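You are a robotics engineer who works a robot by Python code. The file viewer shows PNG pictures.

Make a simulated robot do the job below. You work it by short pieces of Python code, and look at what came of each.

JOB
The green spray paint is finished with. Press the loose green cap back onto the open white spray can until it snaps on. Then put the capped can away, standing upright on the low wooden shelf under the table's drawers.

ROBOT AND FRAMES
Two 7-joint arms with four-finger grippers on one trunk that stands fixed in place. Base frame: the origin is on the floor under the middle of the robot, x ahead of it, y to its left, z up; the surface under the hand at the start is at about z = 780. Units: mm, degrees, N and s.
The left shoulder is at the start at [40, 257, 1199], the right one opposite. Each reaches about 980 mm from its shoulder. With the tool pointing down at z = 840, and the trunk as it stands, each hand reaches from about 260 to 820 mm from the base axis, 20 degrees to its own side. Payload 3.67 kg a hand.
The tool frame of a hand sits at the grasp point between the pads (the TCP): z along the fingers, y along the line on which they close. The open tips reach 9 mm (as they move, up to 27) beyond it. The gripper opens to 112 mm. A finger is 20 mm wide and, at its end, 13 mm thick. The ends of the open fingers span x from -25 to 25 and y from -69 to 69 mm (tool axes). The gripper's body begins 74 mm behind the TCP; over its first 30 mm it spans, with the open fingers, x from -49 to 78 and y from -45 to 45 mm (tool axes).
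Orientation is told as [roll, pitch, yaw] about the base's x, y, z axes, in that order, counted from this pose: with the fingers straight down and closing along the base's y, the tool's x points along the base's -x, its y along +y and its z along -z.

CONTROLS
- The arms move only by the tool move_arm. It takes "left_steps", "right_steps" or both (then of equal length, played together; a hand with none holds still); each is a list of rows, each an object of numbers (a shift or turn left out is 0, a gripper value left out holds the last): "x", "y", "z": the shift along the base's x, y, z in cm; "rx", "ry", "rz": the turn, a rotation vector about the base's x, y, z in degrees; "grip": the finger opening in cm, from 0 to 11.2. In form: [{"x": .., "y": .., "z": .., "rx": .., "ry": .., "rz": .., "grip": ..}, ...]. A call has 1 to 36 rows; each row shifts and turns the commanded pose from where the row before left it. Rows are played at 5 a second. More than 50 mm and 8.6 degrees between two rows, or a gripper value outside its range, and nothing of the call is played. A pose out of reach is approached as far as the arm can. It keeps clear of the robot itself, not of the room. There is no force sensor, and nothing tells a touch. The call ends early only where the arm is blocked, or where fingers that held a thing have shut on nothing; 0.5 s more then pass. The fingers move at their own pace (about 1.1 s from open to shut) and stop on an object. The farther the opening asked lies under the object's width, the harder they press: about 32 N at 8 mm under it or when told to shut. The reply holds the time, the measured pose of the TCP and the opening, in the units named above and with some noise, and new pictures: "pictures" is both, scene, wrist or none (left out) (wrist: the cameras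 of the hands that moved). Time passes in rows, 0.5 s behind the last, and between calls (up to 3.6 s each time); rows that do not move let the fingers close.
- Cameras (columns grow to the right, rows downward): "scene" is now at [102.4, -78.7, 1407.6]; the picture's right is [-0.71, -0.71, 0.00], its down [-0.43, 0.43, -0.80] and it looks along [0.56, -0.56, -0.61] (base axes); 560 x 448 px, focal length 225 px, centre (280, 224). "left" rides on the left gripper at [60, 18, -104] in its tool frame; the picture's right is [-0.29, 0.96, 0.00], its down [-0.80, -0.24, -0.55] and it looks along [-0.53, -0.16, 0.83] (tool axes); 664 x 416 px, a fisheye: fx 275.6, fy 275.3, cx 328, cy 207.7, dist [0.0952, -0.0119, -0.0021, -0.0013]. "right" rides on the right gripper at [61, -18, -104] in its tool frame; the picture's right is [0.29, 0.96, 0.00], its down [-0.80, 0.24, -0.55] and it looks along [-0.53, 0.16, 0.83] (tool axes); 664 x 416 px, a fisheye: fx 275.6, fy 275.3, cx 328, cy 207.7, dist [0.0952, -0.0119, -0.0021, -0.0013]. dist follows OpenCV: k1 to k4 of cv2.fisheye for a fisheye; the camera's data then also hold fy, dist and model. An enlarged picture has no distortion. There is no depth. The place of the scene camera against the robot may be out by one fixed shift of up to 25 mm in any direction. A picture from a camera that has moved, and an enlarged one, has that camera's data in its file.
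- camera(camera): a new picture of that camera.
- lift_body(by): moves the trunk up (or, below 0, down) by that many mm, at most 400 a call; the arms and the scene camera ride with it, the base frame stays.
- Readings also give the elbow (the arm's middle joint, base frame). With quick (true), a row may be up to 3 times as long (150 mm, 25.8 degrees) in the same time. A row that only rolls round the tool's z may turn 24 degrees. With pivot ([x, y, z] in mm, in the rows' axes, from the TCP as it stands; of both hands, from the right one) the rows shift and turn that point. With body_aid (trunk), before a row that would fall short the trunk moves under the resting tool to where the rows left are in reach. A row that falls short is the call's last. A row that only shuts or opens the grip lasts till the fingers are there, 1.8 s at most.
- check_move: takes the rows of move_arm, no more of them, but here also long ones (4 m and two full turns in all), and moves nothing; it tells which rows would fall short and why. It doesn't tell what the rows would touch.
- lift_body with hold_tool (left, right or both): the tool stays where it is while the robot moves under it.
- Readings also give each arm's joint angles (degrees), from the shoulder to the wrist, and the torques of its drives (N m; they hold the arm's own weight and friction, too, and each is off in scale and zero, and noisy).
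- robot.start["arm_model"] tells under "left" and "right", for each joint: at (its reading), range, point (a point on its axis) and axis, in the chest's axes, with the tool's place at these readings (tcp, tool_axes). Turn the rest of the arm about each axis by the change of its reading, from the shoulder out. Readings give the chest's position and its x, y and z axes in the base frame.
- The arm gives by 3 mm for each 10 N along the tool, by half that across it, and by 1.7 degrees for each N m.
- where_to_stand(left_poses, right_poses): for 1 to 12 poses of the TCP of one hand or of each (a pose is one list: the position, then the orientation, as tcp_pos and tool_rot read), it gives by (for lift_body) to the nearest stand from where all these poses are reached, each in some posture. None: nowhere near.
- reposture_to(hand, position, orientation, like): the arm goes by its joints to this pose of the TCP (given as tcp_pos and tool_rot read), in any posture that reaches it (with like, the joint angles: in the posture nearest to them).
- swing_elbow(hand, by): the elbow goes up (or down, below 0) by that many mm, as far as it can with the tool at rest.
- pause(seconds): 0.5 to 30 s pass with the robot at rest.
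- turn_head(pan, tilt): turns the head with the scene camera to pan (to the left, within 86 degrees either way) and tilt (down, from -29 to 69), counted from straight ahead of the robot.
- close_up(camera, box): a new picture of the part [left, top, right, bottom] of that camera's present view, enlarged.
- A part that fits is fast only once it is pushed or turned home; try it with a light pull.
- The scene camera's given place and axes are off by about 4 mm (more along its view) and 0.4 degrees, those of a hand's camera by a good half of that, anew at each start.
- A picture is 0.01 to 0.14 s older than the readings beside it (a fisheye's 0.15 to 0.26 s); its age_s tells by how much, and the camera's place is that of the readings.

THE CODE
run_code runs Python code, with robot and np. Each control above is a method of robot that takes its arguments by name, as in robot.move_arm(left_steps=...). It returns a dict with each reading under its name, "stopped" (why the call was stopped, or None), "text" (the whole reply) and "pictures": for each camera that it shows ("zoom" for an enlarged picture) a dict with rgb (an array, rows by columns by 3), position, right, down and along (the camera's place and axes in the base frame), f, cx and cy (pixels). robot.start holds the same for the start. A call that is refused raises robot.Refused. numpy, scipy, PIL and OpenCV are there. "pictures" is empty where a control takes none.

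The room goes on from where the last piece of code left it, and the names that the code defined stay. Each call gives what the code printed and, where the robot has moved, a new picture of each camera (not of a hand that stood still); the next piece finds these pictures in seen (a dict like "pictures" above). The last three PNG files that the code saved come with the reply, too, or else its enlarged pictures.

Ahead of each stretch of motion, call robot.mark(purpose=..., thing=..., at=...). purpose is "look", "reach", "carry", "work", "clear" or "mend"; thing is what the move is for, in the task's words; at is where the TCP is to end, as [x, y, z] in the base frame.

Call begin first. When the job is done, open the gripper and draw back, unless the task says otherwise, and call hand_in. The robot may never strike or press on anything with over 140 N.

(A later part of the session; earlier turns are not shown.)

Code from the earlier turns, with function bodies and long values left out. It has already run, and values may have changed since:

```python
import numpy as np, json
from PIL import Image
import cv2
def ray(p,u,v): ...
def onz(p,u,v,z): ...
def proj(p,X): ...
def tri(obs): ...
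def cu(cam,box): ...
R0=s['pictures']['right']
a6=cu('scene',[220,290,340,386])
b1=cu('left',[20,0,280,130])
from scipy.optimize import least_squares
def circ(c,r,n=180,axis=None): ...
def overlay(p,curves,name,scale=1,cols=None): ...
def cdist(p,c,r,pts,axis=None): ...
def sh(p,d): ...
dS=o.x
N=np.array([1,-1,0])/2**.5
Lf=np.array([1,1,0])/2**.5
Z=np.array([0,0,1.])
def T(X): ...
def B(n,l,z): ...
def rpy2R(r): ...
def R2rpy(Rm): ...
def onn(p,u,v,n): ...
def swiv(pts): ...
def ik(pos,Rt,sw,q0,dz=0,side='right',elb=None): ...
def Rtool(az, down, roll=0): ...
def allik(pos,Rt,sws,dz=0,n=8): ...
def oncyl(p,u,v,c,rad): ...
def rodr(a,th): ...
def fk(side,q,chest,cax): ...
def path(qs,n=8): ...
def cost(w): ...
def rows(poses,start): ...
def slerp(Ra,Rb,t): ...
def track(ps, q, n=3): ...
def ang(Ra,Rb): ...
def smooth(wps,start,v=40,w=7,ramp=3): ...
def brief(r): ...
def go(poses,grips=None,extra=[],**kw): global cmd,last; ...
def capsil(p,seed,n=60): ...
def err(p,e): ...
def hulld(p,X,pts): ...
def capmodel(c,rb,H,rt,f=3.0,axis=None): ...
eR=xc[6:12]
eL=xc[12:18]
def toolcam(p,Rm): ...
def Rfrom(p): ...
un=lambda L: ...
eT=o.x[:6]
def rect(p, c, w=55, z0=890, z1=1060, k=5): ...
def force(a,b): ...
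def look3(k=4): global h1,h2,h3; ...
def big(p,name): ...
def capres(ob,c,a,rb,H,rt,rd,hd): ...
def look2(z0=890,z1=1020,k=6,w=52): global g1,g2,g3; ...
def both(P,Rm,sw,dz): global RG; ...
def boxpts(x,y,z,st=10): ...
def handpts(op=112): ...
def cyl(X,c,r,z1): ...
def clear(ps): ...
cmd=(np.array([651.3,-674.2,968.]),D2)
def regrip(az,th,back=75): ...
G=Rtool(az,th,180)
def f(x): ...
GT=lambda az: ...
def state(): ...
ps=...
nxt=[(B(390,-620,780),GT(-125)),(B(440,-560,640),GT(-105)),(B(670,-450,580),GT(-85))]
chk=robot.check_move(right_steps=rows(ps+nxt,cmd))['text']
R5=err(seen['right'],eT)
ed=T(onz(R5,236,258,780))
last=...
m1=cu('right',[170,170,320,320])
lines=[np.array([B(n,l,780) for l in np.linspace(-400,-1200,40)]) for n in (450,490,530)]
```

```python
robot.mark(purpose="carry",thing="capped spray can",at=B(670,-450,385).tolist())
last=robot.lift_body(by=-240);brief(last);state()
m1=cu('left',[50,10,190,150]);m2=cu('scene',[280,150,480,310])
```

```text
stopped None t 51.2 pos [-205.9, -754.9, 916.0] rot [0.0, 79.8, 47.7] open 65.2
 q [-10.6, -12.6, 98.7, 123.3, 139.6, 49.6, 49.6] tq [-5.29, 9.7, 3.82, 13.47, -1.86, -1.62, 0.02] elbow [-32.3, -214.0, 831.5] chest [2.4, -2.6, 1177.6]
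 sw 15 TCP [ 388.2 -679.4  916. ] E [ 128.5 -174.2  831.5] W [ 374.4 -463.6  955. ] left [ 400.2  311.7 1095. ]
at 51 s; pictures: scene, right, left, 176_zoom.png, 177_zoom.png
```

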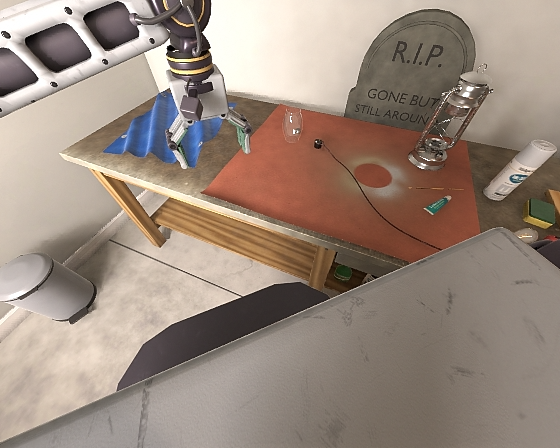

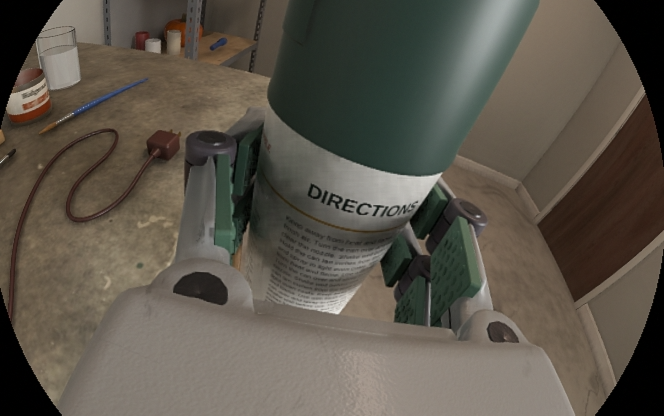

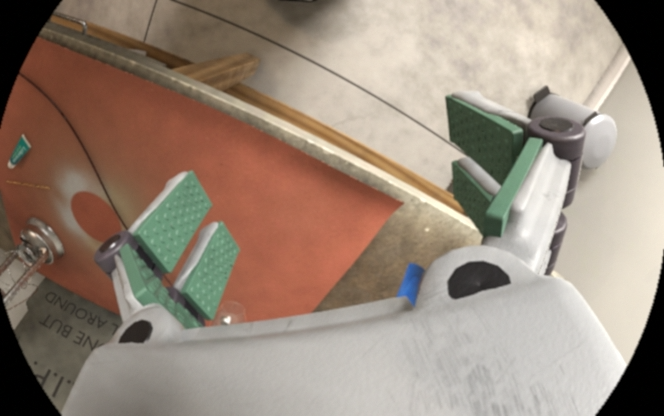

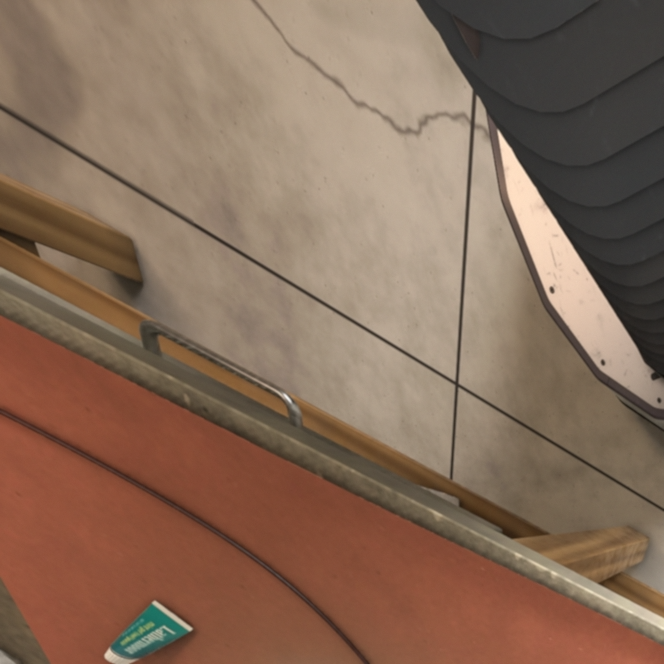

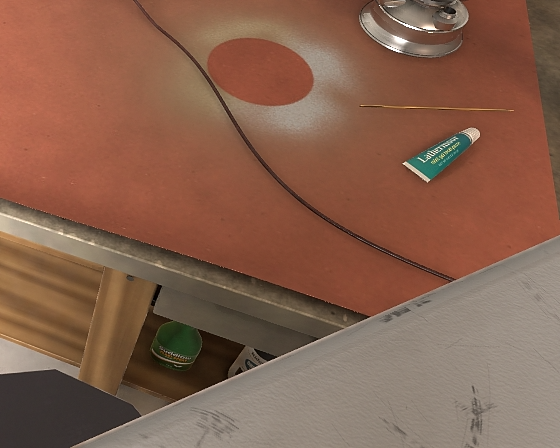

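```python
print(last['text'])
cmd=(np.array(last['right_tcp_pos']),GT(-132))
for l,az in ((-450,-85),(-650,-95),(-350,-75)):
    print(l,robot.where_to_stand(right_poses=[[*B(670,l,385).tolist(),*R2rpy(GT(az)).tolist()]])['text'])
```

```text
t: 51.2
left_tcp_pos: [503.4, -62.6, 1095.0]
left_tool_rot: [0.0, 0.1, 0.2]
left_opening: 112.0
left_joint angles: [98.8, 14.6, -81.1, 90.2, -81.3, 101.0, -102.7]
left_joint torques: [26.36, 3.2, 11.6, -0.37, 0.0, -0.07, -0.11]
left_elbow: [383.7, 312.6, 1239.7]
right_tcp_pos: [-205.9, -754.9, 916.0]
right_tool_rot: [0.0, 79.8, 47.7]
right_opening: 65.2
right_joint angles: [-10.6, -12.6, 98.7, 123.3, 139.6, 49.6, 49.6]
right_joint torques: [-5.29, 9.7, 3.82, 13.47, -1.86, -1.62, 0.02]
right_elbow: [-32.3, -214.0, 831.5]
right hand out of reach, approached as far as the arm can: row 1 (row 1: the arm would meet the robot's body; short by 219.0 mm and 0.0 degrees)
trunk travel left (down, up): [-300.0, 214.0]
chest position: [2.4, -2.6, 1177.6]
chest axes: [[1.0, 0.0, -0.0022], [0.0, 1.0, 0.0019], [0.0022, -0.0019, 1.0]]
head pan, tilt: [-22.1, 52.0]
-450 by: -300.0
-650 by: -300.0
-350 by: -300.0
at 51 s; pictures: scene
```

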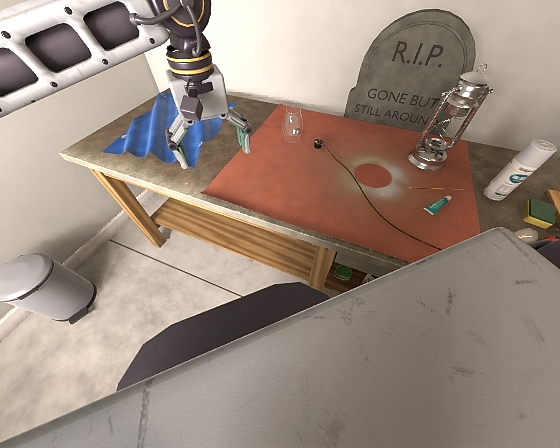

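```python
qn=np.array(last['right_joint angles'])
for n_,l,z,az in [(390,-680,915,-132),(390,-680,700,-132),(390,-680,620,-132),(390,-750,680,-125),(420,-750,620,-115)]:
    print(n_,l,z,az,robot.check_move(right_steps=rows([(B(n_,l,z),GT(az))],cmd))['text'][:120])
    for sw in (15,30,45,60):
        q,e,pts=ik(B(n_,l,z),GT(az),sw,qn,-21);print('   ',sw,q.round(0),round(e,1),pts[3].round(0),T(pts[3]).round(0))
```

```text
390 -680 915 -132 every row is in reach
    15 [-11. -12.  98. 123. 139.  50.  50.] 0.0 [ -31. -212.  836.] [ 128. -172.  836.]
    30 [-25. -13.  89. 123. 141.  58.  62.] 0.0 [-108. -207.  862.] [  70. -223.  862.]
    45 [-39. -12.  80. 123. 144.  65.  73.] 0.0 [-178. -215.  904.] [  26. -277.  904.]
    60 [-53.  -9.  72. 123. 148.  72.  84.] 0.0 [-235. -234.  958.] [  -0. -332.  958.]
390 -680 700 -132 right hand would fall short: row 1 (row 1: the arm would meet the robot's body; short by 213.0 mm and 0.0 degrees; anoth
    15 [ -8. -13.  95.  93. 104.  35.  92.] 0.0 [ -13. -208.  833.] [ 138. -156.  833.]
    30 [-20. -13.  82.  93. 111.  45.  96.] 0.0 [ -76. -209.  849.] [  94. -202.  849.]
    45 [-32. -10.  70.  93. 119.  55. 102.] 0.0 [-135. -225.  873.] [  64. -254.  873.]
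    60 [-42.  -5.  59.  93. 126.  63. 108.] 0.0 [-184. -252.  906.] [  48. -308.  906.]
390 -680 620 -132 right hand would fall short: row 1 (row 1: the arm would meet the robot's body; short by 294.0 mm and 0.0 degrees; anoth
    15 [ -8.  -9.  94.  77.  87.  35. 112.] 0.0 [ -10. -235.  830.] [ 159. -174.  830.]
    30 [-18.  -8.  81.  77.  98.  44. 112.] 0.0 [ -63. -238.  841.] [ 124. -213.  841.]
    45 [-27.  -6.  69.  77. 109.  53. 115.] 0.0 [-112. -252.  860.] [  99. -257.  860.]
    60 [-36.  -1.  57.  77. 119.  61. 119.] 0.0 [-154. -277.  884.] [  87. -305.  884.]
390 -750 680 -125 right hand would fall short: row 1 (row 1: the arm would meet the robot's body; short by 240.0 mm and 7.0 degrees; anoth
    15 [ -9.  -5. 103.  81.  97.  19.  97.] 0.0 [ -23. -258.  831.] [ 166. -198.  831.]
    30 [-19.  -6.  91.  81. 105.  28. 101.] 0.0 [ -77. -251.  845.] [ 123. -232.  845.]
    45 [-30.  -5.  79.  81. 112.  37. 107.] 0.0 [-129. -256.  868.] [  90. -272.  868.]
    60 [-39.  -2.  68.  81. 120.  45. 113.] 0.0 [-174. -272.  898.] [  69. -316.  898.]
420 -750 620 -115 right hand would fall short: row 1 (row 1: the arm would meet the robot's body; short by 301.0 mm and 17.0 degrees; anot
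    15 [-10.  -0. 104.  66.  43.  13. 149.] 0.0 [ -26. -288.  833.] [ 185. -222.  833.]
    30 [-18.  -1.  92.  66.  70.  20. 134.] 0.0 [ -71. -281.  844.] [ 149. -249.  844.]
    45 [-27.  -1.  79.  66.  87.  27. 130.] 0.0 [-113. -285.  862.] [ 122. -282.  862.]
    60 [-35.   2.  67.  66.  99.  35. 131.] 0.0 [-151. -299.  885.] [ 104. -318.  885.]
at 51 s; pictures: scene
```

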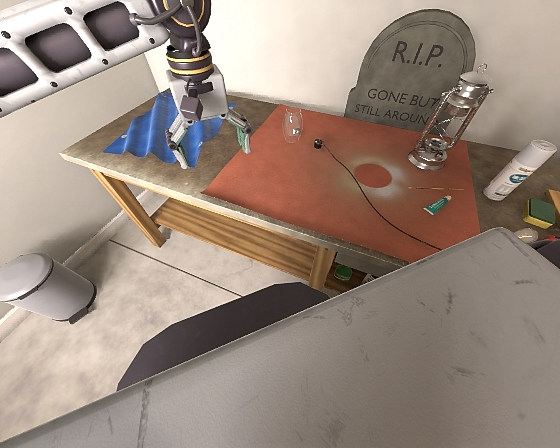

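```python
for n_,l,z,az in [(385,-780,860,-132),(385,-820,760,-132),(385,-820,700,-135),(370,-800,760,-145)]:
    ps=smooth([(B(388,-725,912),GT(-132)),(B(n_,l,z),GT(az))],cmd,v=42)
    print(n_,l,z,az,len(ps),robot.check_move(right_steps=rows(ps,cmd))['text'][:160])
    for sw in (15,35,60):
        q,e,pts=ik(B(n_,l,z),GT(az),sw,qn,-21);print('   ',sw,q.round(0),round(e,1),pts[3].round(0),T(pts[3]).round(0),T(pts[5]).round(0))
# body outline from the start picture
RR=err(R0,eR)
for uv in [(462,102),(500,19),(475,135),(424,75),(450,12),(500,3),(490,147)]: print(uv,[onz(RR,*uv,z).round(0) for z in (250,)])
```

```text
385 -780 860 -132 6 every row is in reach
    15 [-13.  -2. 105. 102. 140.  38.  52.] 0.0 [ -45. -276.  836.] [ 163. -227.  836.] [ 373. -562.  898.]
    35 [-29.  -4.  92. 102. 141.  47.  69.] 0.0 [-131. -262.  870.] [  92. -278.  870.] [ 373. -562.  899.]
    60 [-49.  -2.  77. 102. 147.  58.  88.] 0.0 [-222. -273.  943.] [  36. -351.  943.] [ 373. -562.  899.]
385 -820 760 -132 9 every row is in reach
    15 [-13.   3. 105.  82. 121.  27.  73.] 0.0 [ -47. -308.  840.] [ 185. -251.  840.] [ 373. -602.  799.]
    35 [-27.   1.  91.  82. 126.  38.  86.] 0.0 [-118. -297.  866.] [ 126. -294.  866.] [ 373. -602.  799.]
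    60 [-44.   4.  74.  82. 135.  49. 101.] 0.0 [-195. -310.  921.] [  81. -357.  921.] [ 373. -602.  799.]
385 -820 700 -135 10 every row is in reach
    15 [-13.   6. 103.  70. 103.  29.  94.] 0.0 [ -44. -327.  843.] [ 200. -262.  843.] [ 385. -602.  739.]
    35 [-25.   5.  89.  70. 115.  39. 100.] 0.0 [-106. -320.  863.] [ 151. -301.  863.] [ 385. -602.  739.]
    60 [-40.   8.  70.  70. 129.  51. 110.] 0.0 [-173. -335.  908.] [ 115. -359.  908.] [ 385. -602.  739.]
370 -800 760 -145 9 every row is in reach
    15 [-13.   4. 101.  82. 115.  44.  82.] 0.0 [ -42. -312.  840.] [ 191. -251.  840.] [ 408. -585.  799.]
    35 [-27.   3.  87.  82. 125.  55.  90.] 0.0 [-115. -307.  865.] [ 136. -298.  865.] [ 408. -585.  799.]
    60 [-44.   6.  70.  82. 139.  67. 101.] 0.0 [-191. -326.  920.] [  96. -365.  920.] [ 408. -585.  799.]
(462, 102) [array([ 160., -139.,  250.])]
(500, 19) [array([-188., -134.,  250.])]
(475, 135) [array([259., -17., 250.])]
(424, 75) [array([ 123., -326.,  250.])]
(450, 12) [array([-121., -324.,  250.])]
(500, 3) [array([-241., -159.,  250.])]
(490, 147) [array([281.,  81., 250.])]
at 51 s; pictures: scene
```

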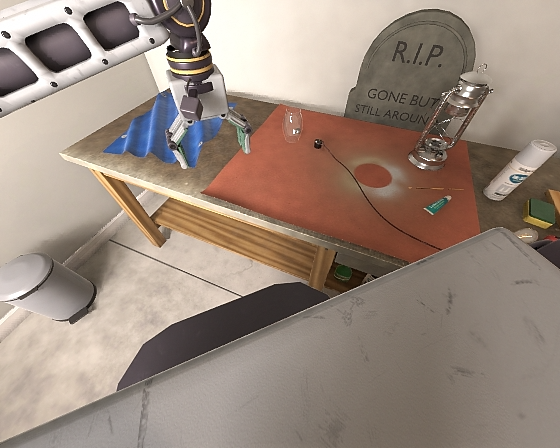

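```python
robot.mark(purpose="carry",thing="capped spray can",at=B(670,-600,385).tolist())
ps=smooth([(B(385,-725,908),GT(-132)),(B(380,-820,710),GT(-132))],cmd,v=42)
chk=robot.check_move(right_steps=rows(ps,cmd))['text'];print(chk)
if 'every row' in chk:
    go(ps);state()
    if last['stopped'] is None and last['right_elbow'][1]<-280 and T(last['right_elbow'])[0]<350:
        m0=robot.camera(camera='right')['pictures']['right'];Image.fromarray(m0['rgb']).save('o1.png')
        last=robot.lift_body(by=-220);brief(last);state();print([l for l in last['text'].split('\n') if 'reach' in l])
        m1=cu('left',[50,10,190,150]);m2=cu('scene',[280,150,480,310])
        Image.fromarray(m1['rgb']).save('o2.png');Image.fromarray(m2['rgb']).save('o3.png')
```

```text
every row is in reach
stopped None t 53.6 pos [-310.4, -848.7, 707.3] rot [0.0, 79.8, 47.8] open 65.2
 q [-9.6, 5.4, 108.7, 73.2, 103.3, 22.1, 88.0] tq [-8.74, 16.02, 1.79, 14.62, -1.2, 0.04, -0.04] elbow [-29.0, -318.5, 840.6] chest [2.1, -3.3, 1179.4]
 cmd [-311.1 -848.5  710. ]
 sw 10 TCP [ 380.6 -819.6  707.3] E [ 204.7 -245.7  840.6] W [ 367.5 -603.3  748.1] left [ 400.3  311.6 1094.5]
stopped None t 56.8 pos [-308.4, -849.2, 488.0] rot [0.0, 79.9, 47.7] open 65.2
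 q [-9.7, 5.5, 108.6, 73.2, 103.7, 22.2, 87.7] tq [-8.97, 16.23, 1.26, 13.83, -1.31, -0.17, 0.01] elbow [-29.8, -322.1, 620.8] chest [2.2, -2.9, 958.6]
 sw 10 TCP [ 382.4 -818.5  488. ] E [ 206.7 -248.8  620.8] W [ 368.1 -603.7  528.4] left [400.4 311.9 873.7]
[]
at 57 s; pictures: scene, right, left, o1.png, o2.png, o3.png
```

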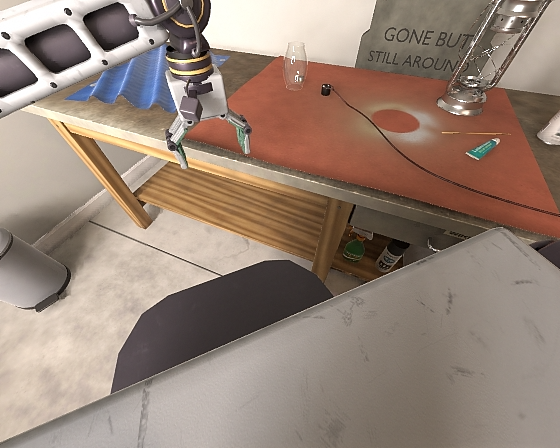

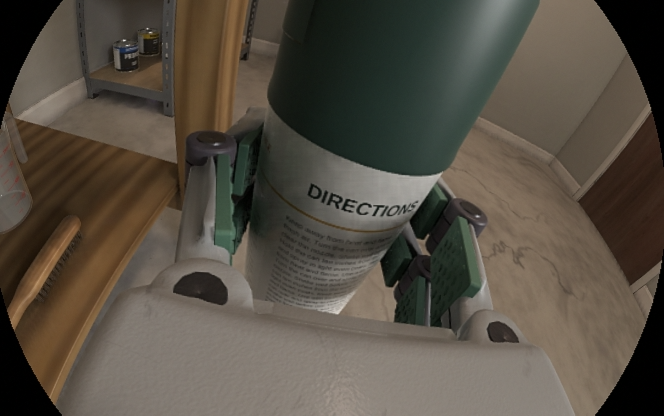

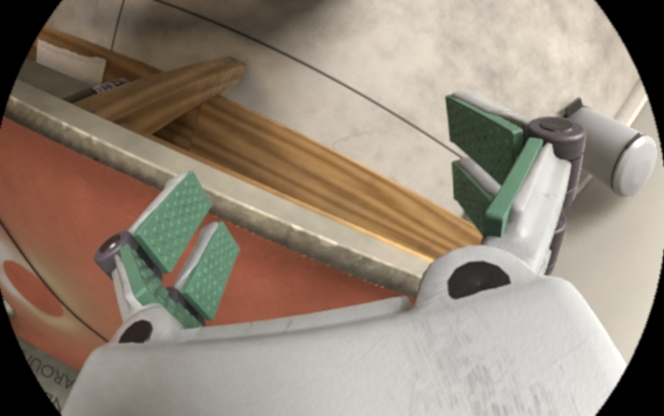

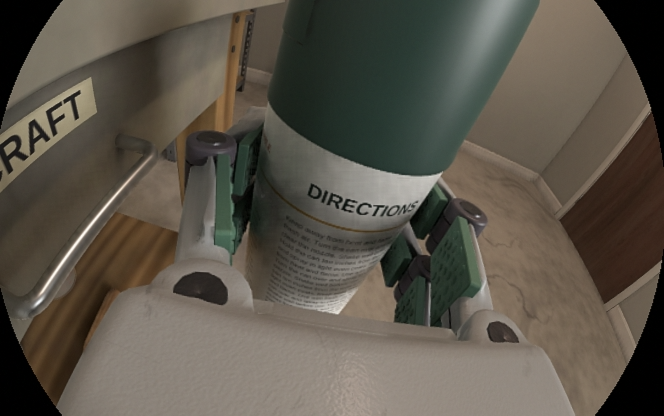

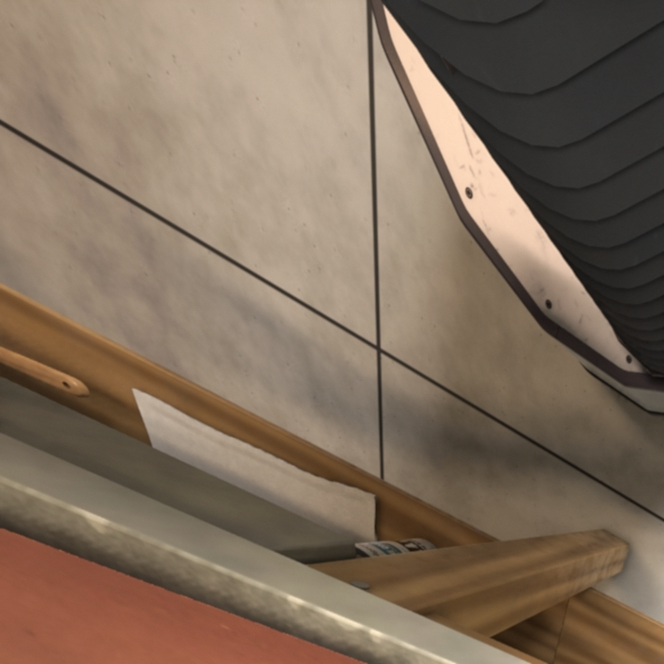

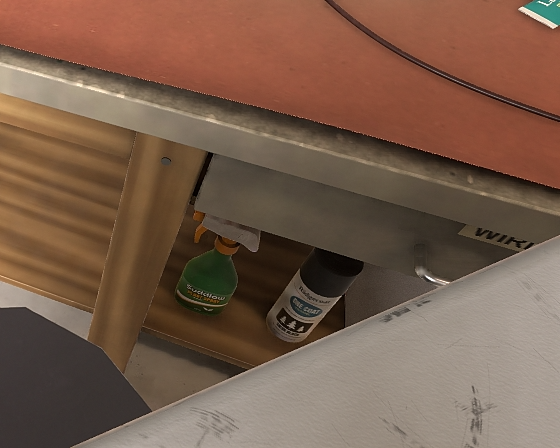

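```python
R6=err(seen['right'],eT);M0=err(m0,eT);M1=err(m1,eL);B1=err(b1,eL);L6=err(seen['left'],eL)
dS2=np.array([-17.,-8,-3])
m3=cu('right',[0,110,200,400]);m4=cu('left',[10,0,120,110]);m5=cu('scene',[330,205,430,285])
obs=[(R6,150,222),(R6,113,290),(R6,62,390),(M1,0,284),(M1,380,480),(B1,0,229),(B1,400,442),(sh(m2,dS2),143,327),(sh(m2,dS2),240,366),(sh(a6,dS),100,291)]
for p,u,v in obs: print([T(onz(p,u,v,z))[0].round(0) for z in (230,260,290,320)],T(onz(p,u,v,270))[1].round(0))
def ortho(p,z,n0=520,n1=1100,l0=100,l1=-1150,k=1):
    ls=np.arange(l0,l1,-1/k);ns=np.arange(n1,n0,-1/k);LL,NN=np.meshgrid(ls,ns)
    X=NN.reshape(-1,1)*N+LL.reshape(-1,1)*Lf+z*Z
    q=proj(p,X).astype(np.float32)
    if p.get('model')!='fisheye': q[((X-p['position'])@p['along'])<=0]=-10
    q=q.reshape(*LL.shape,2)
    im=cv2.remap(np.ascontiguousarray(p['rgb']),q[...,0],q[...,1],cv2.INTER_LINEAR);im=np.clip((im/255.)**.7*255,0,255).astype(np.uint8)
    for l in range(int(np.floor(l0/100))*100,l1,-100):
        x=int((l0-l)*k);cv2.line(im,(x,0),(x,im.shape[0]),(0,160,255),1);cv2.putText(im,str(l),(x+2,12),0,.4,(255,255,0))
    for n in range(int(np.ceil(n0/100))*100,n1,100):
        y=int((n1-n)*k);cv2.line(im,(0,y),(im.shape[1],y),(0,160,255),1);cv2.putText(im,str(n),(2,y-2),0,.4,(255,255,0))
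    return im
Image.fromarray(np.vstack([ortho(p,270,n1=950) for p in (R6,err(m4,eL),sh(m5,dS2))])).save('o1.png')
Image.fromarray(m3['rgb']).save('o2.png');Image.fromarray(m4['rgb']).save('o3.png')
```

```text
[np.float64(597.0), np.float64(579.0), np.float64(561.0), np.float64(543.0)] -928.0
[np.float64(589.0), np.float64(572.0), np.float64(554.0), np.float64(537.0)] -825.0
[np.float64(590.0), np.float64(573.0), np.float64(555.0), np.float64(538.0)] -707.0
[np.float64(604.0), np.float64(594.0), np.float64(583.0), np.float64(573.0)] -683.0
[np.float64(603.0), np.float64(593.0), np.float64(582.0), np.float64(572.0)] -255.0
[np.float64(611.0), np.float64(603.0), np.float64(595.0), np.float64(587.0)] -978.0
[np.float64(603.0), np.float64(595.0), np.float64(587.0), np.float64(579.0)] -379.0
[np.float64(612.0), np.float64(595.0), np.float64(578.0), np.float64(561.0)] 6.0
[np.float64(606.0), np.float64(589.0), np.float64(572.0), np.float64(555.0)] -141.0
[np.float64(607.0), np.float64(594.0), np.float64(581.0), np.float64(568.0)] 181.0
at 57 s; pictures: o1.png, o2.png, o3.png
```

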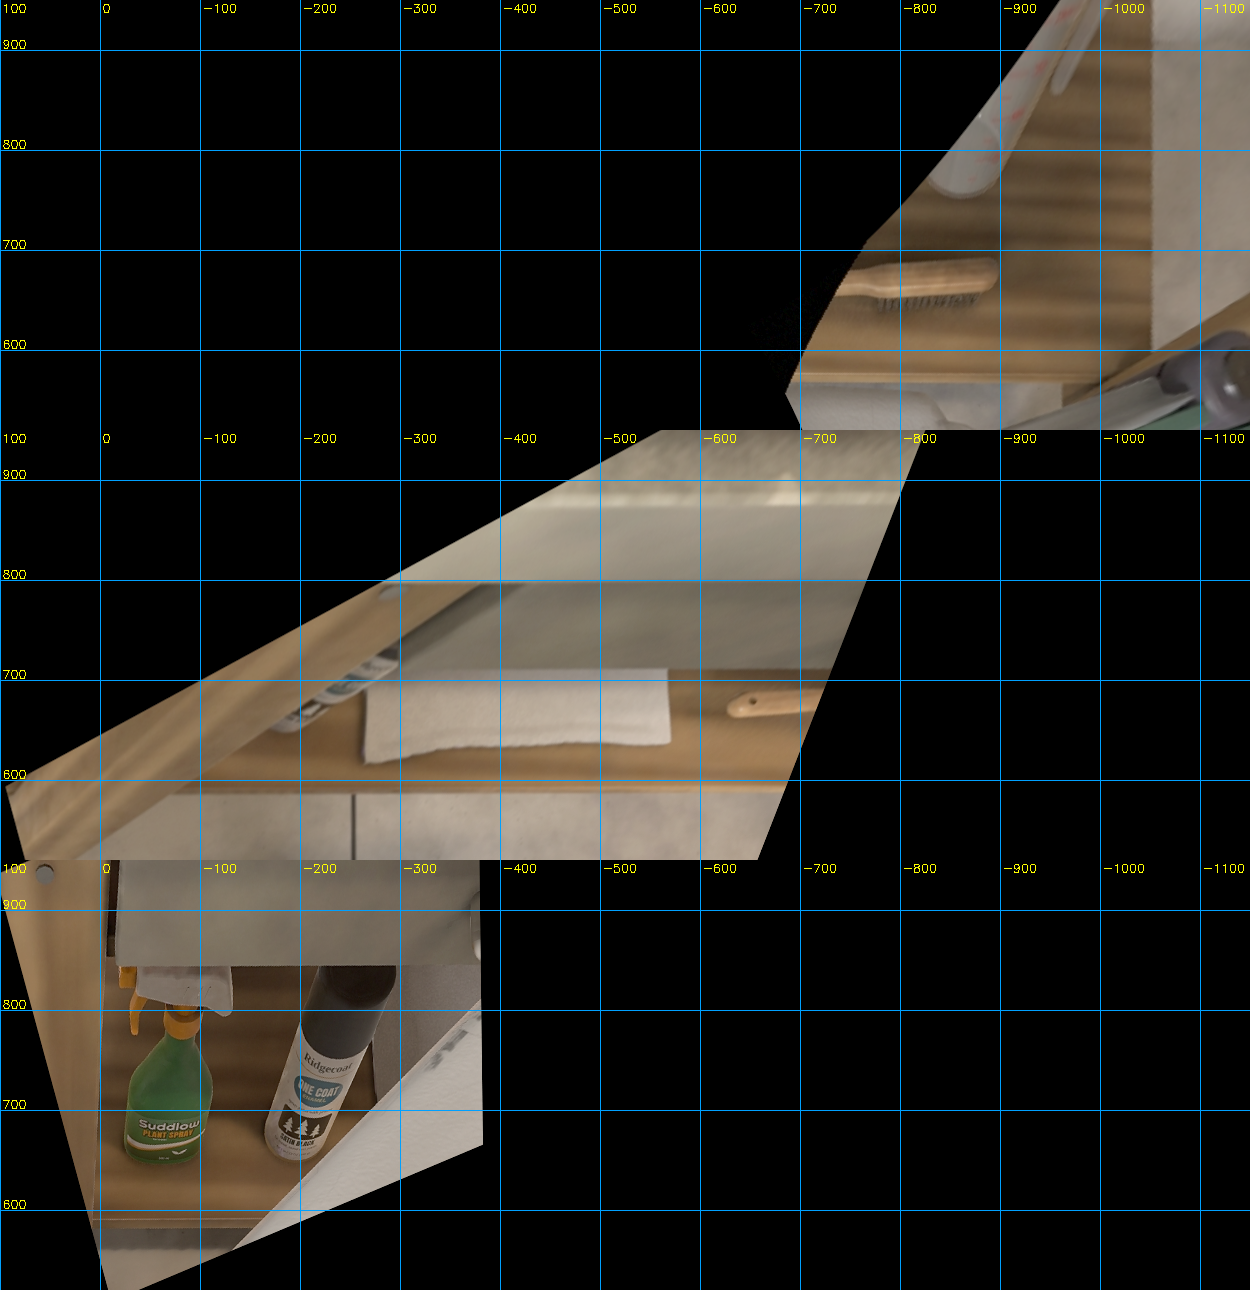

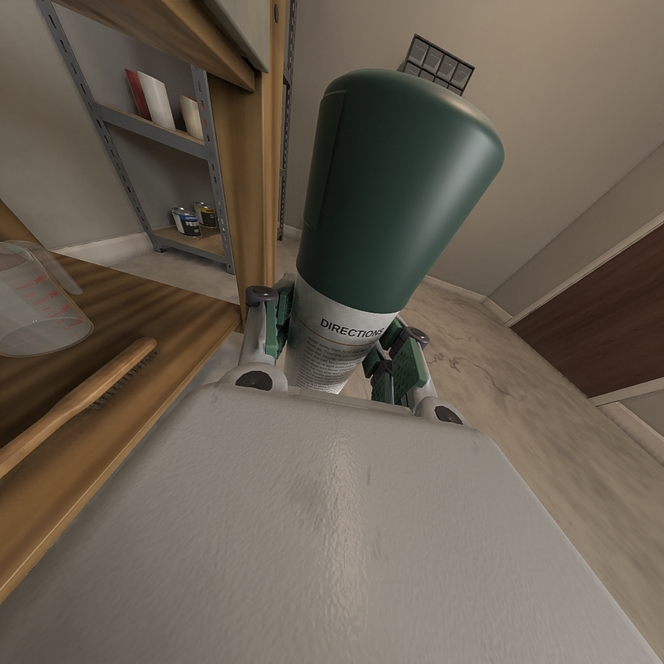

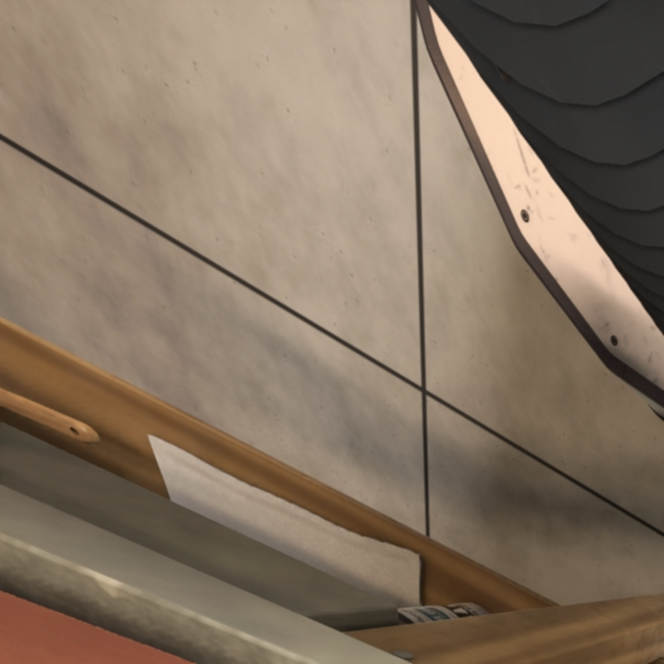

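```python
m6=cu('right',[0,150,70,380]);M6=err(m6,eT);print(m6['f'])
Image.fromarray(np.clip((m6['rgb']/255.)**.7*255,0,255).astype(np.uint8)).save('o1.png')
Image.fromarray(np.vstack([ortho(p,245,n1=950) for p in (M6,err(m3,eT),err(m4,eL))])).save('o2.png')
qn=np.array(last['right_joint angles']);cmd=(np.array([-309.5,-849,489.]),GT(-132))
for n_,l,z,az in [(480,-640,430,-105),(760,-670,350,-85),(760,-670,350,-95),(760,-670,350,-105)]:
  for dz in (-240,-320):
    print(n_,l,z,az,dz)
    for sw in (15,40,70):
        q,e,pts=ik(B(n_,l,z),GT(az),sw,qn,dz);print('   ',sw,round(swiv(pts)),q.round(0),round(e,1),pts[3].round(0),T(pts[3]).round(0),T(pts[5]).round(0))
```

```text
266.6
480 -640 430 -105 -240
    15 15 [ -8. -13.  94.  85.  61.  10. 130.] 0.0 [  -9. -210.  613.] [ 143. -155.  613.] [ 371. -451.  469.]
    40 40 [-26. -11.  73.  85.  92.  26. 118.] 0.0 [-104. -222.  639.] [  83. -230.  639.] [ 371. -451.  469.]
    70 70 [-45.  -0.  50.  85. 110.  45. 124.] 0.0 [-192. -279.  694.] [  61. -333.  694.] [ 371. -451.  469.]
480 -640 430 -105 -320
    15 15 [ -8. -16.  95. 100. 127.  10.  63.] 0.0 [ -12. -189.  537.] [ 125. -142.  537.] [ 371. -451.  469.]
    40 40 [-29. -14.  75. 100. 116.  26.  94.] 0.0 [-121. -199.  571.] [  55. -227.  571.] [ 371. -451.  469.]
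    70 70 [-51.  -4.  53. 100. 122.  45. 111.] 0.0 [-222. -260.  642.] [  27. -341.  642.] [ 371. -451.  469.]
760 -670 350 -85 -240
    15 15 [  1.  39.  95.  10. 164. -27.   8.] 14.6 [  43. -503.  707.] [ 386. -326.  707.] [ 587. -521.  420.]
    40 40 [  1.  39.  95.  10. 164. -27.   8.] 14.6 [  43. -503.  707.] [ 386. -326.  707.] [ 587. -521.  420.]
    70 70 [  1.  39.  95.  10. 164. -27.   8.] 14.6 [  43. -503.  707.] [ 386. -326.  707.] [ 587. -521.  420.]
760 -670 350 -85 -320
    15 2 [ -1.  26.  88.  40. 164. -14.  16.] 1.0 [  37. -441.  578.] [ 338. -285.  578.] [ 592. -531.  389.]
    40 40 [-15.  30.  59.  40.  60.  19. 155.] 0.0 [ -21. -457.  595.] [ 308. -338.  595.] [ 593. -530.  389.]
    70 70 [-25.  37.  37.  40.  94.  28. 150.] 0.0 [ -50. -485.  626.] [ 308. -379.  626.] [ 593. -530.  389.]
760 -670 350 -95 -240
    15 15 [  2.  39.  77.  10.  27.  27. 165.] 15.0 [  58. -503.  707.] [ 396. -315.  707.] [ 609. -498.  421.]
    40 40 [ -0.  40.  56.  10.  53.  29. 162.] 15.0 [  57. -503.  707.] [ 396. -315.  707.] [ 609. -499.  421.]
    70 70 [ -2.  42.  32.  10.  79.  31. 161.] 14.9 [  57. -503.  707.] [ 396. -315.  707.] [ 609. -499.  421.]
760 -670 350 -95 -320
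    15 15 [ -4.  28.  74.  39.  59.  20. 138.] 0.0 [  30. -447.  582.] [ 337. -295.  582.] [ 620. -503.  389.]
    40 40 [-13.  31.  55.  39.  88.  28. 132.] 0.0 [  -5. -463.  596.] [ 323. -331.  596.] [ 620. -503.  389.]
    70 70 [-22.  39.  32.  39. 113.  37. 135.] 0.0 [ -32. -492.  626.] [ 326. -370.  626.] [ 620. -503.  389.]
760 -670 350 -105 -240
    15 15 [  5.  39.  74.  10.  48.  31. 149.] 17.5 [  71. -504.  710.] [ 407. -306.  710.] [ 631. -479.  426.]
    40 40 [  3.  40.  53.  10.  72.  32. 147.] 17.5 [  71. -504.  710.] [ 407. -306.  710.] [ 631. -479.  426.]
    70 70 [  1.  42.  31.  10.  96.  34. 147.] 17.5 [  71. -504.  710.] [ 407. -306.  710.] [ 631. -479.  426.]
760 -670 350 -105 -320
    15 15 [ -0.  31.  69.  34.  76.  31. 125.] 0.0 [  50. -463.  593.] [ 363. -293.  593.] [ 651. -481.  389.]
    40 40 [ -8.  35.  49.  34. 100.  38. 125.] 0.0 [  21. -478.  605.] [ 353. -323.  605.] [ 651. -481.  389.]
    70 70 [-15.  42.  25.  34. 126.  45. 130.] 0.0 [   1. -504.  630.] [ 357. -355.  630.] [ 651. -481.  389.]
at 57 s; pictures: o1.png, o2.png
```

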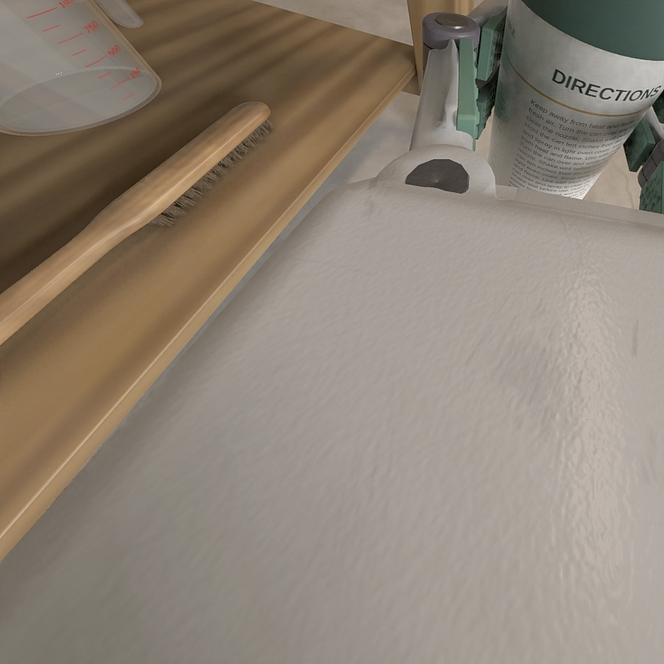

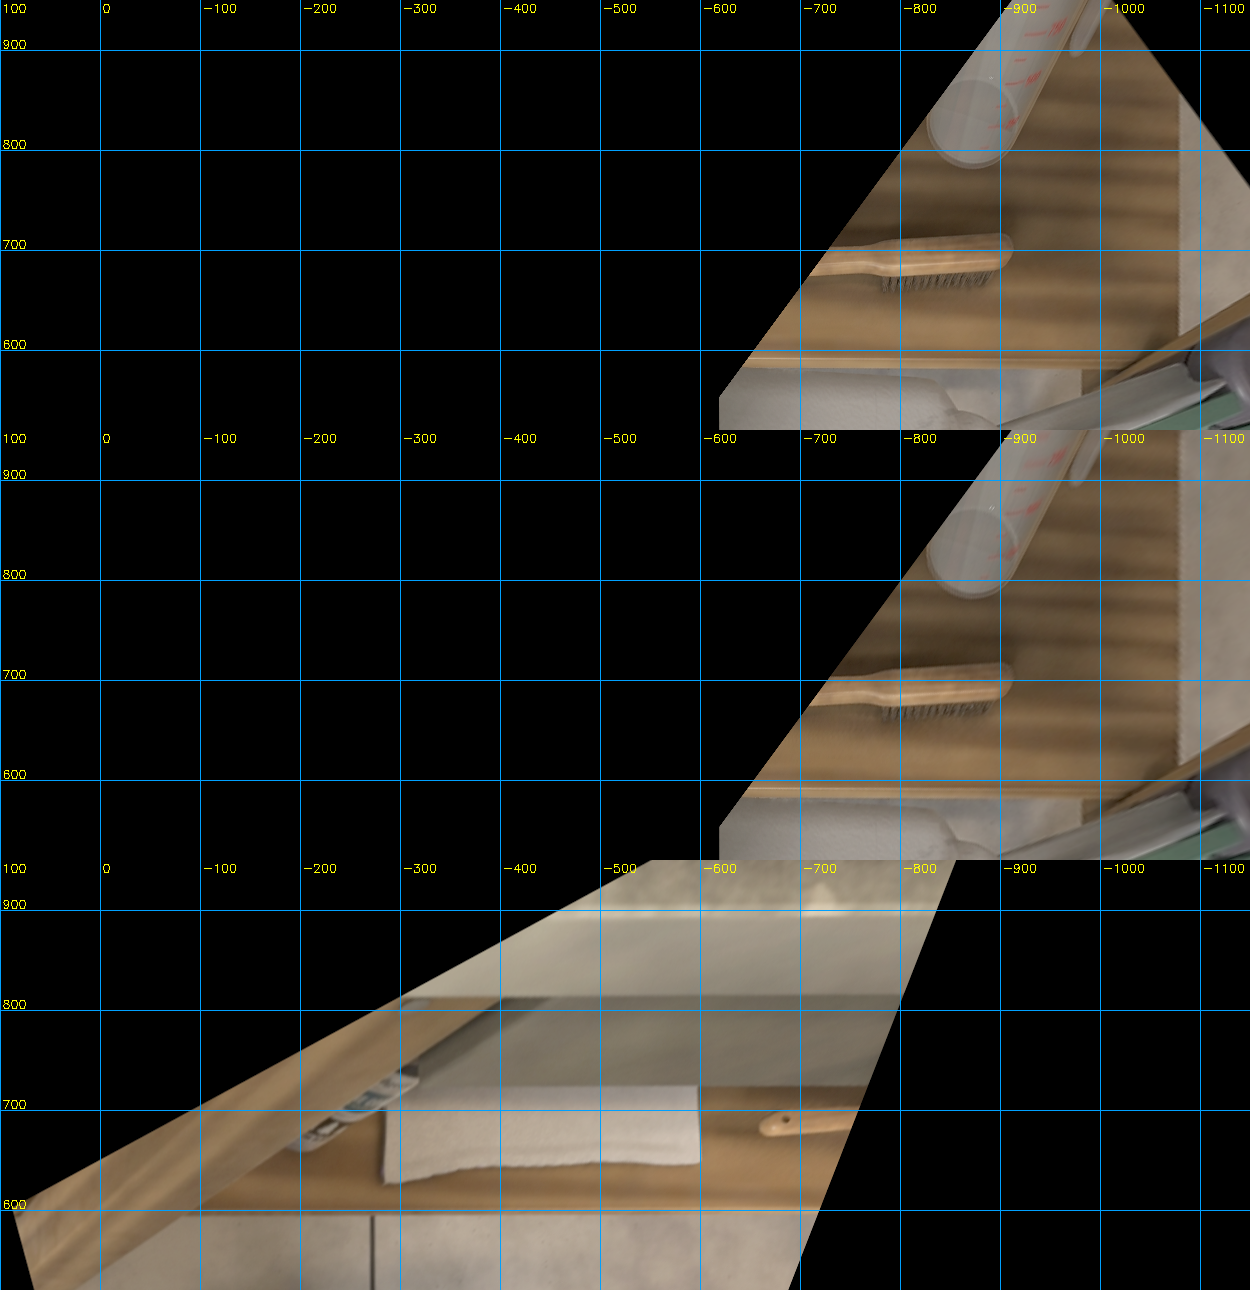

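```python
robot.mark(purpose="carry",thing="capped spray can",at=B(755,-670,347).tolist())
last=robot.lift_body(by=-76);brief(last);state();print([l for l in last['text'].split('\n') if 'reach' in l or 'travel' in l])
cmd=(np.array(last['right_tcp_pos']),GT(-132))
ps=smooth([(B(535,-760,408),GT(-114))],cmd,v=36,w=5,ramp=2)
nx=smooth([(B(755,-670,400),GT(-98)),(B(755,-670,340),GT(-98))],ps[-1],v=36,ramp=1)
chk=robot.check_move(right_steps=rows(ps+nx,cmd))['text'];print(len(ps),chk)
if 'every row' in chk and last['stopped'] is None:
    go(ps);state()
    m7=cu('right',[20,90,200,330]);m8=cu('left',[10,0,110,110])
    R7=robot.camera(camera='right')['pictures']['right']
    Image.fromarray(np.clip((m7['rgb']/255.)**.7*255,0,255).astype(np.uint8)).save('o1.png')
    Image.fromarray(np.vstack([ortho(p,243,n1=950) for p in (err(R7,eT),err(m7,eT),err(m8,eL))])).save('o2.png')
    Image.fromarray(m8['rgb']).save('o3.png')
```

```text
stopped None t 58.3 pos [-311.1, -848.9, 412.9] rot [0.0, 79.9, 47.7] open 65.2
 q [-9.6, 5.5, 108.6, 73.3, 103.7, 22.2, 87.6] tq [-9.65, 17.17, 1.62, 14.26, -1.26, -0.18, -0.07] elbow [-29.1, -322.6, 544.7] chest [1.3, -1.8, 883.5]
 sw 10 TCP [ 380.3 -820.2  412.9] E [ 207.5 -248.7  544.7] W [ 367.4 -603.1  453.6] left [400.1 311.  800.5]
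['trunk travel left (down, up): [-4.0, 510.0]']
7 every row is in reach
stopped None t 60.1 pos [-158.2, -917.3, 408.1] rot [1.1, 80.0, 66.9] open 65.2
 q [-6.0, 7.3, 99.0, 73.0, 100.2, 14.4, 87.0] tq [-4.69, 17.43, 1.94, 14.86, -0.85, -0.09, -0.04] elbow [-0.8, -333.6, 541.6] chest [2.9, -2.3, 883.9]
 cmd [-159.1 -915.7  408. ]
 sw 6 TCP [ 536.8 -760.5  408.1] E [ 235.3 -236.5  541.6] W [ 456.5 -556.6  448.9] left [400.8 312.5 800.5]
at 60 s; pictures: scene, right, left, o1.png, o2.png, o3.png
```

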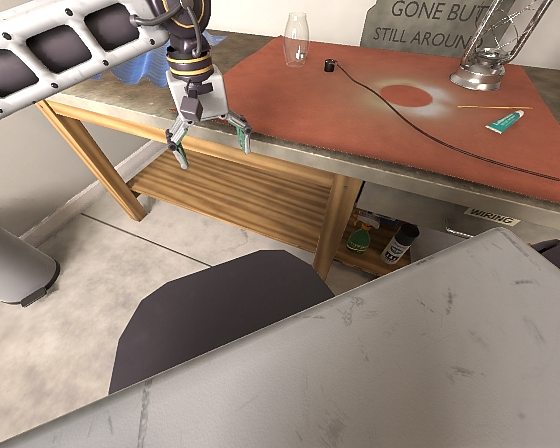

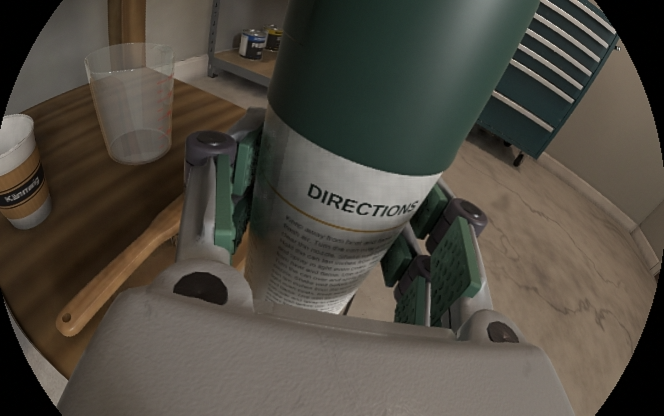

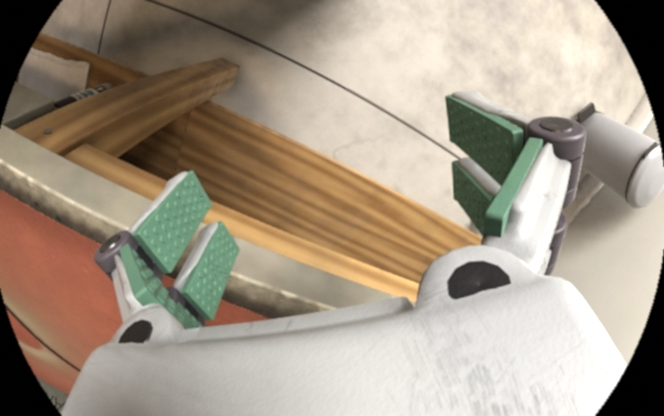

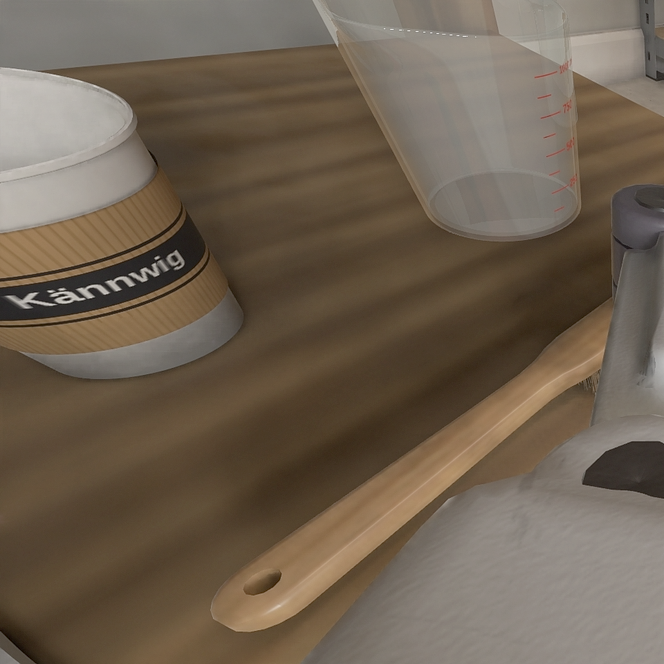

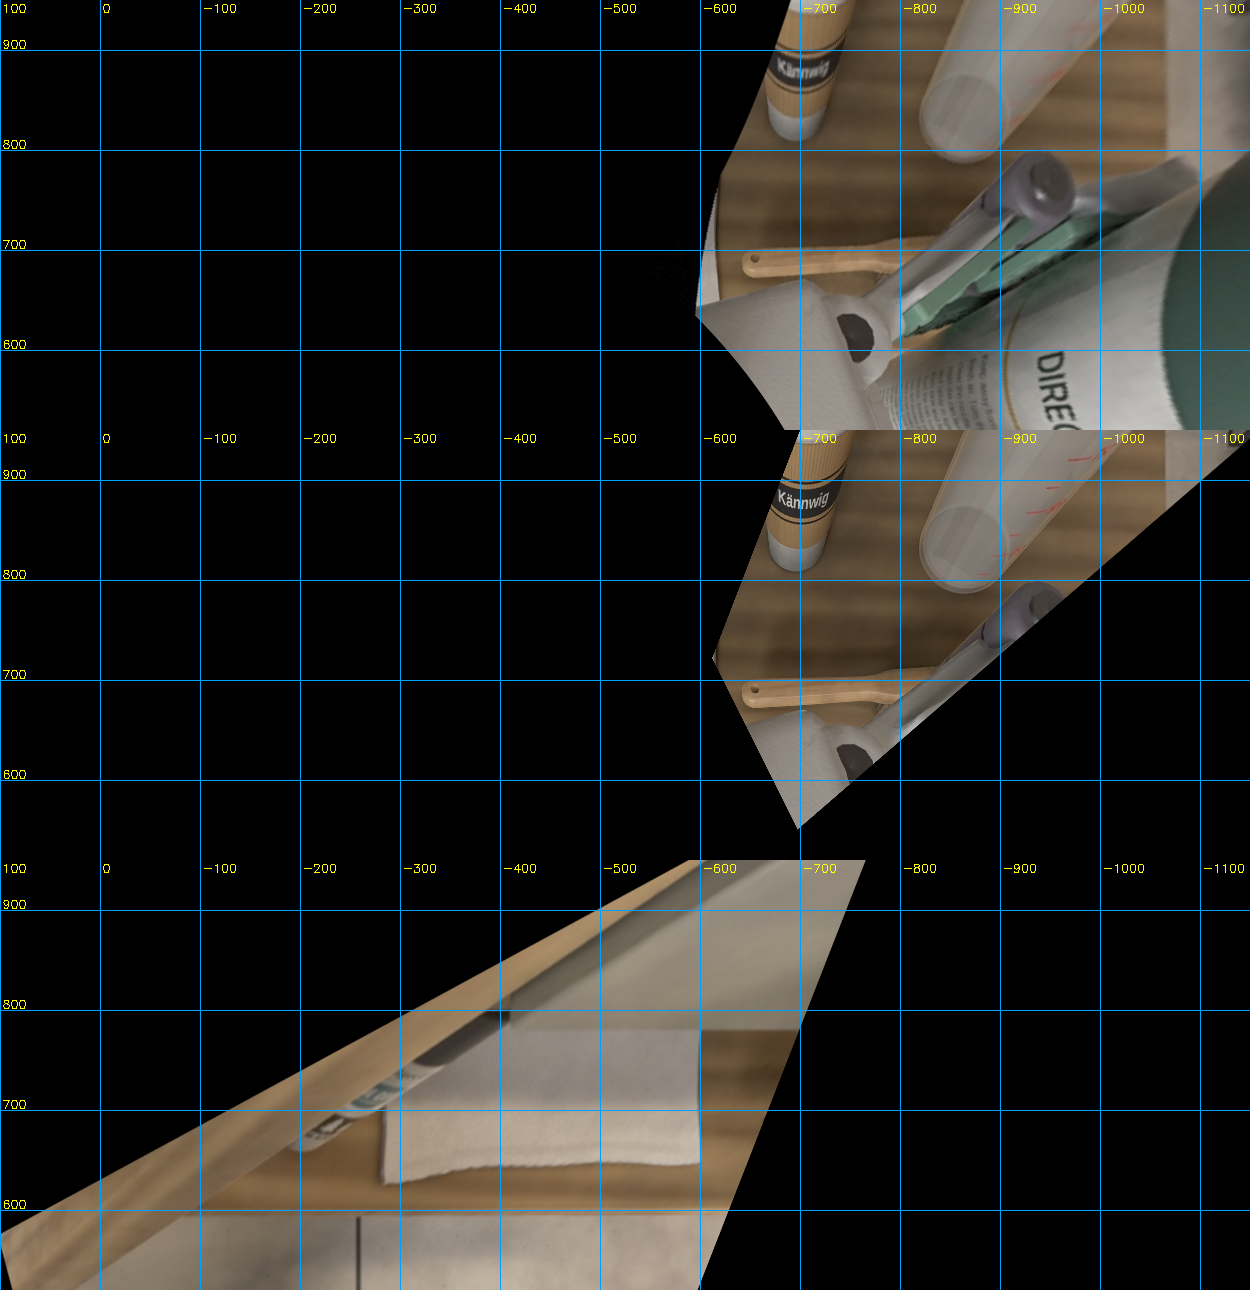

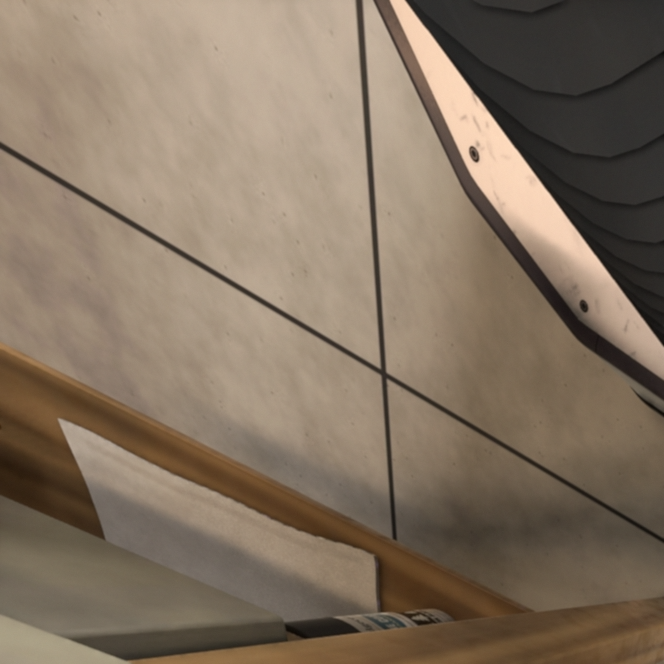

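```python
M7=err(m7,eT)
m9=cu('right',[70,30,250,210]);M9=err(m9,eT)
m10=cu('right',[0,215,110,400]);M10=err(m10,eT)
jb6=[(0,131),(30,136),(70,133),(110,123),(145,106),(160,90),(159,78)]
jb7=[(425,207),(437,224),(465,237),(505,241),(545,236),(572,223),(581,206)]
o=least_squares(lambda x:np.r_[hulld(M6,circ(B(*x[:3]),x[3]),jb6)*520/m6['f'],hulld(M7,circ(B(*x[:3]),x[3]),jb7)*430/m7['f']],[840,-875,230,47]);print('jug',o.x,o.fun)
print(T(M6['position']),T(M7['position']),R2rpy(Rfrom(R7)))
gam=lambda im:np.clip((im/255.)**.7*255,0,255).astype(np.uint8)
Image.fromarray(gam(m9['rgb'])).save('o1.png');Image.fromarray(gam(m10['rgb'])).save('o2.png')
Image.fromarray(np.vstack([np.hstack([ortho(p,z,n0=580,n1=950,l0=-560,l1=-1160) for p in (M6,M7)]) for z in (210,225,240)])).save('o3.png')
```

```text
jug [ 862.4 -883.5  218.1   49.6] [-0.  -0.5  0.4  1.1  0.7 -0.4 -0.   0.8 -0.7 -0.4 -1.  -0.3  0.1 -0.2]
[ 396.1 -728.6  565.8] [ 521.7 -668.5  486.4] [ 1.5 80.  67.3]
at 60 s; pictures: o1.png, o2.png, o3.png
```

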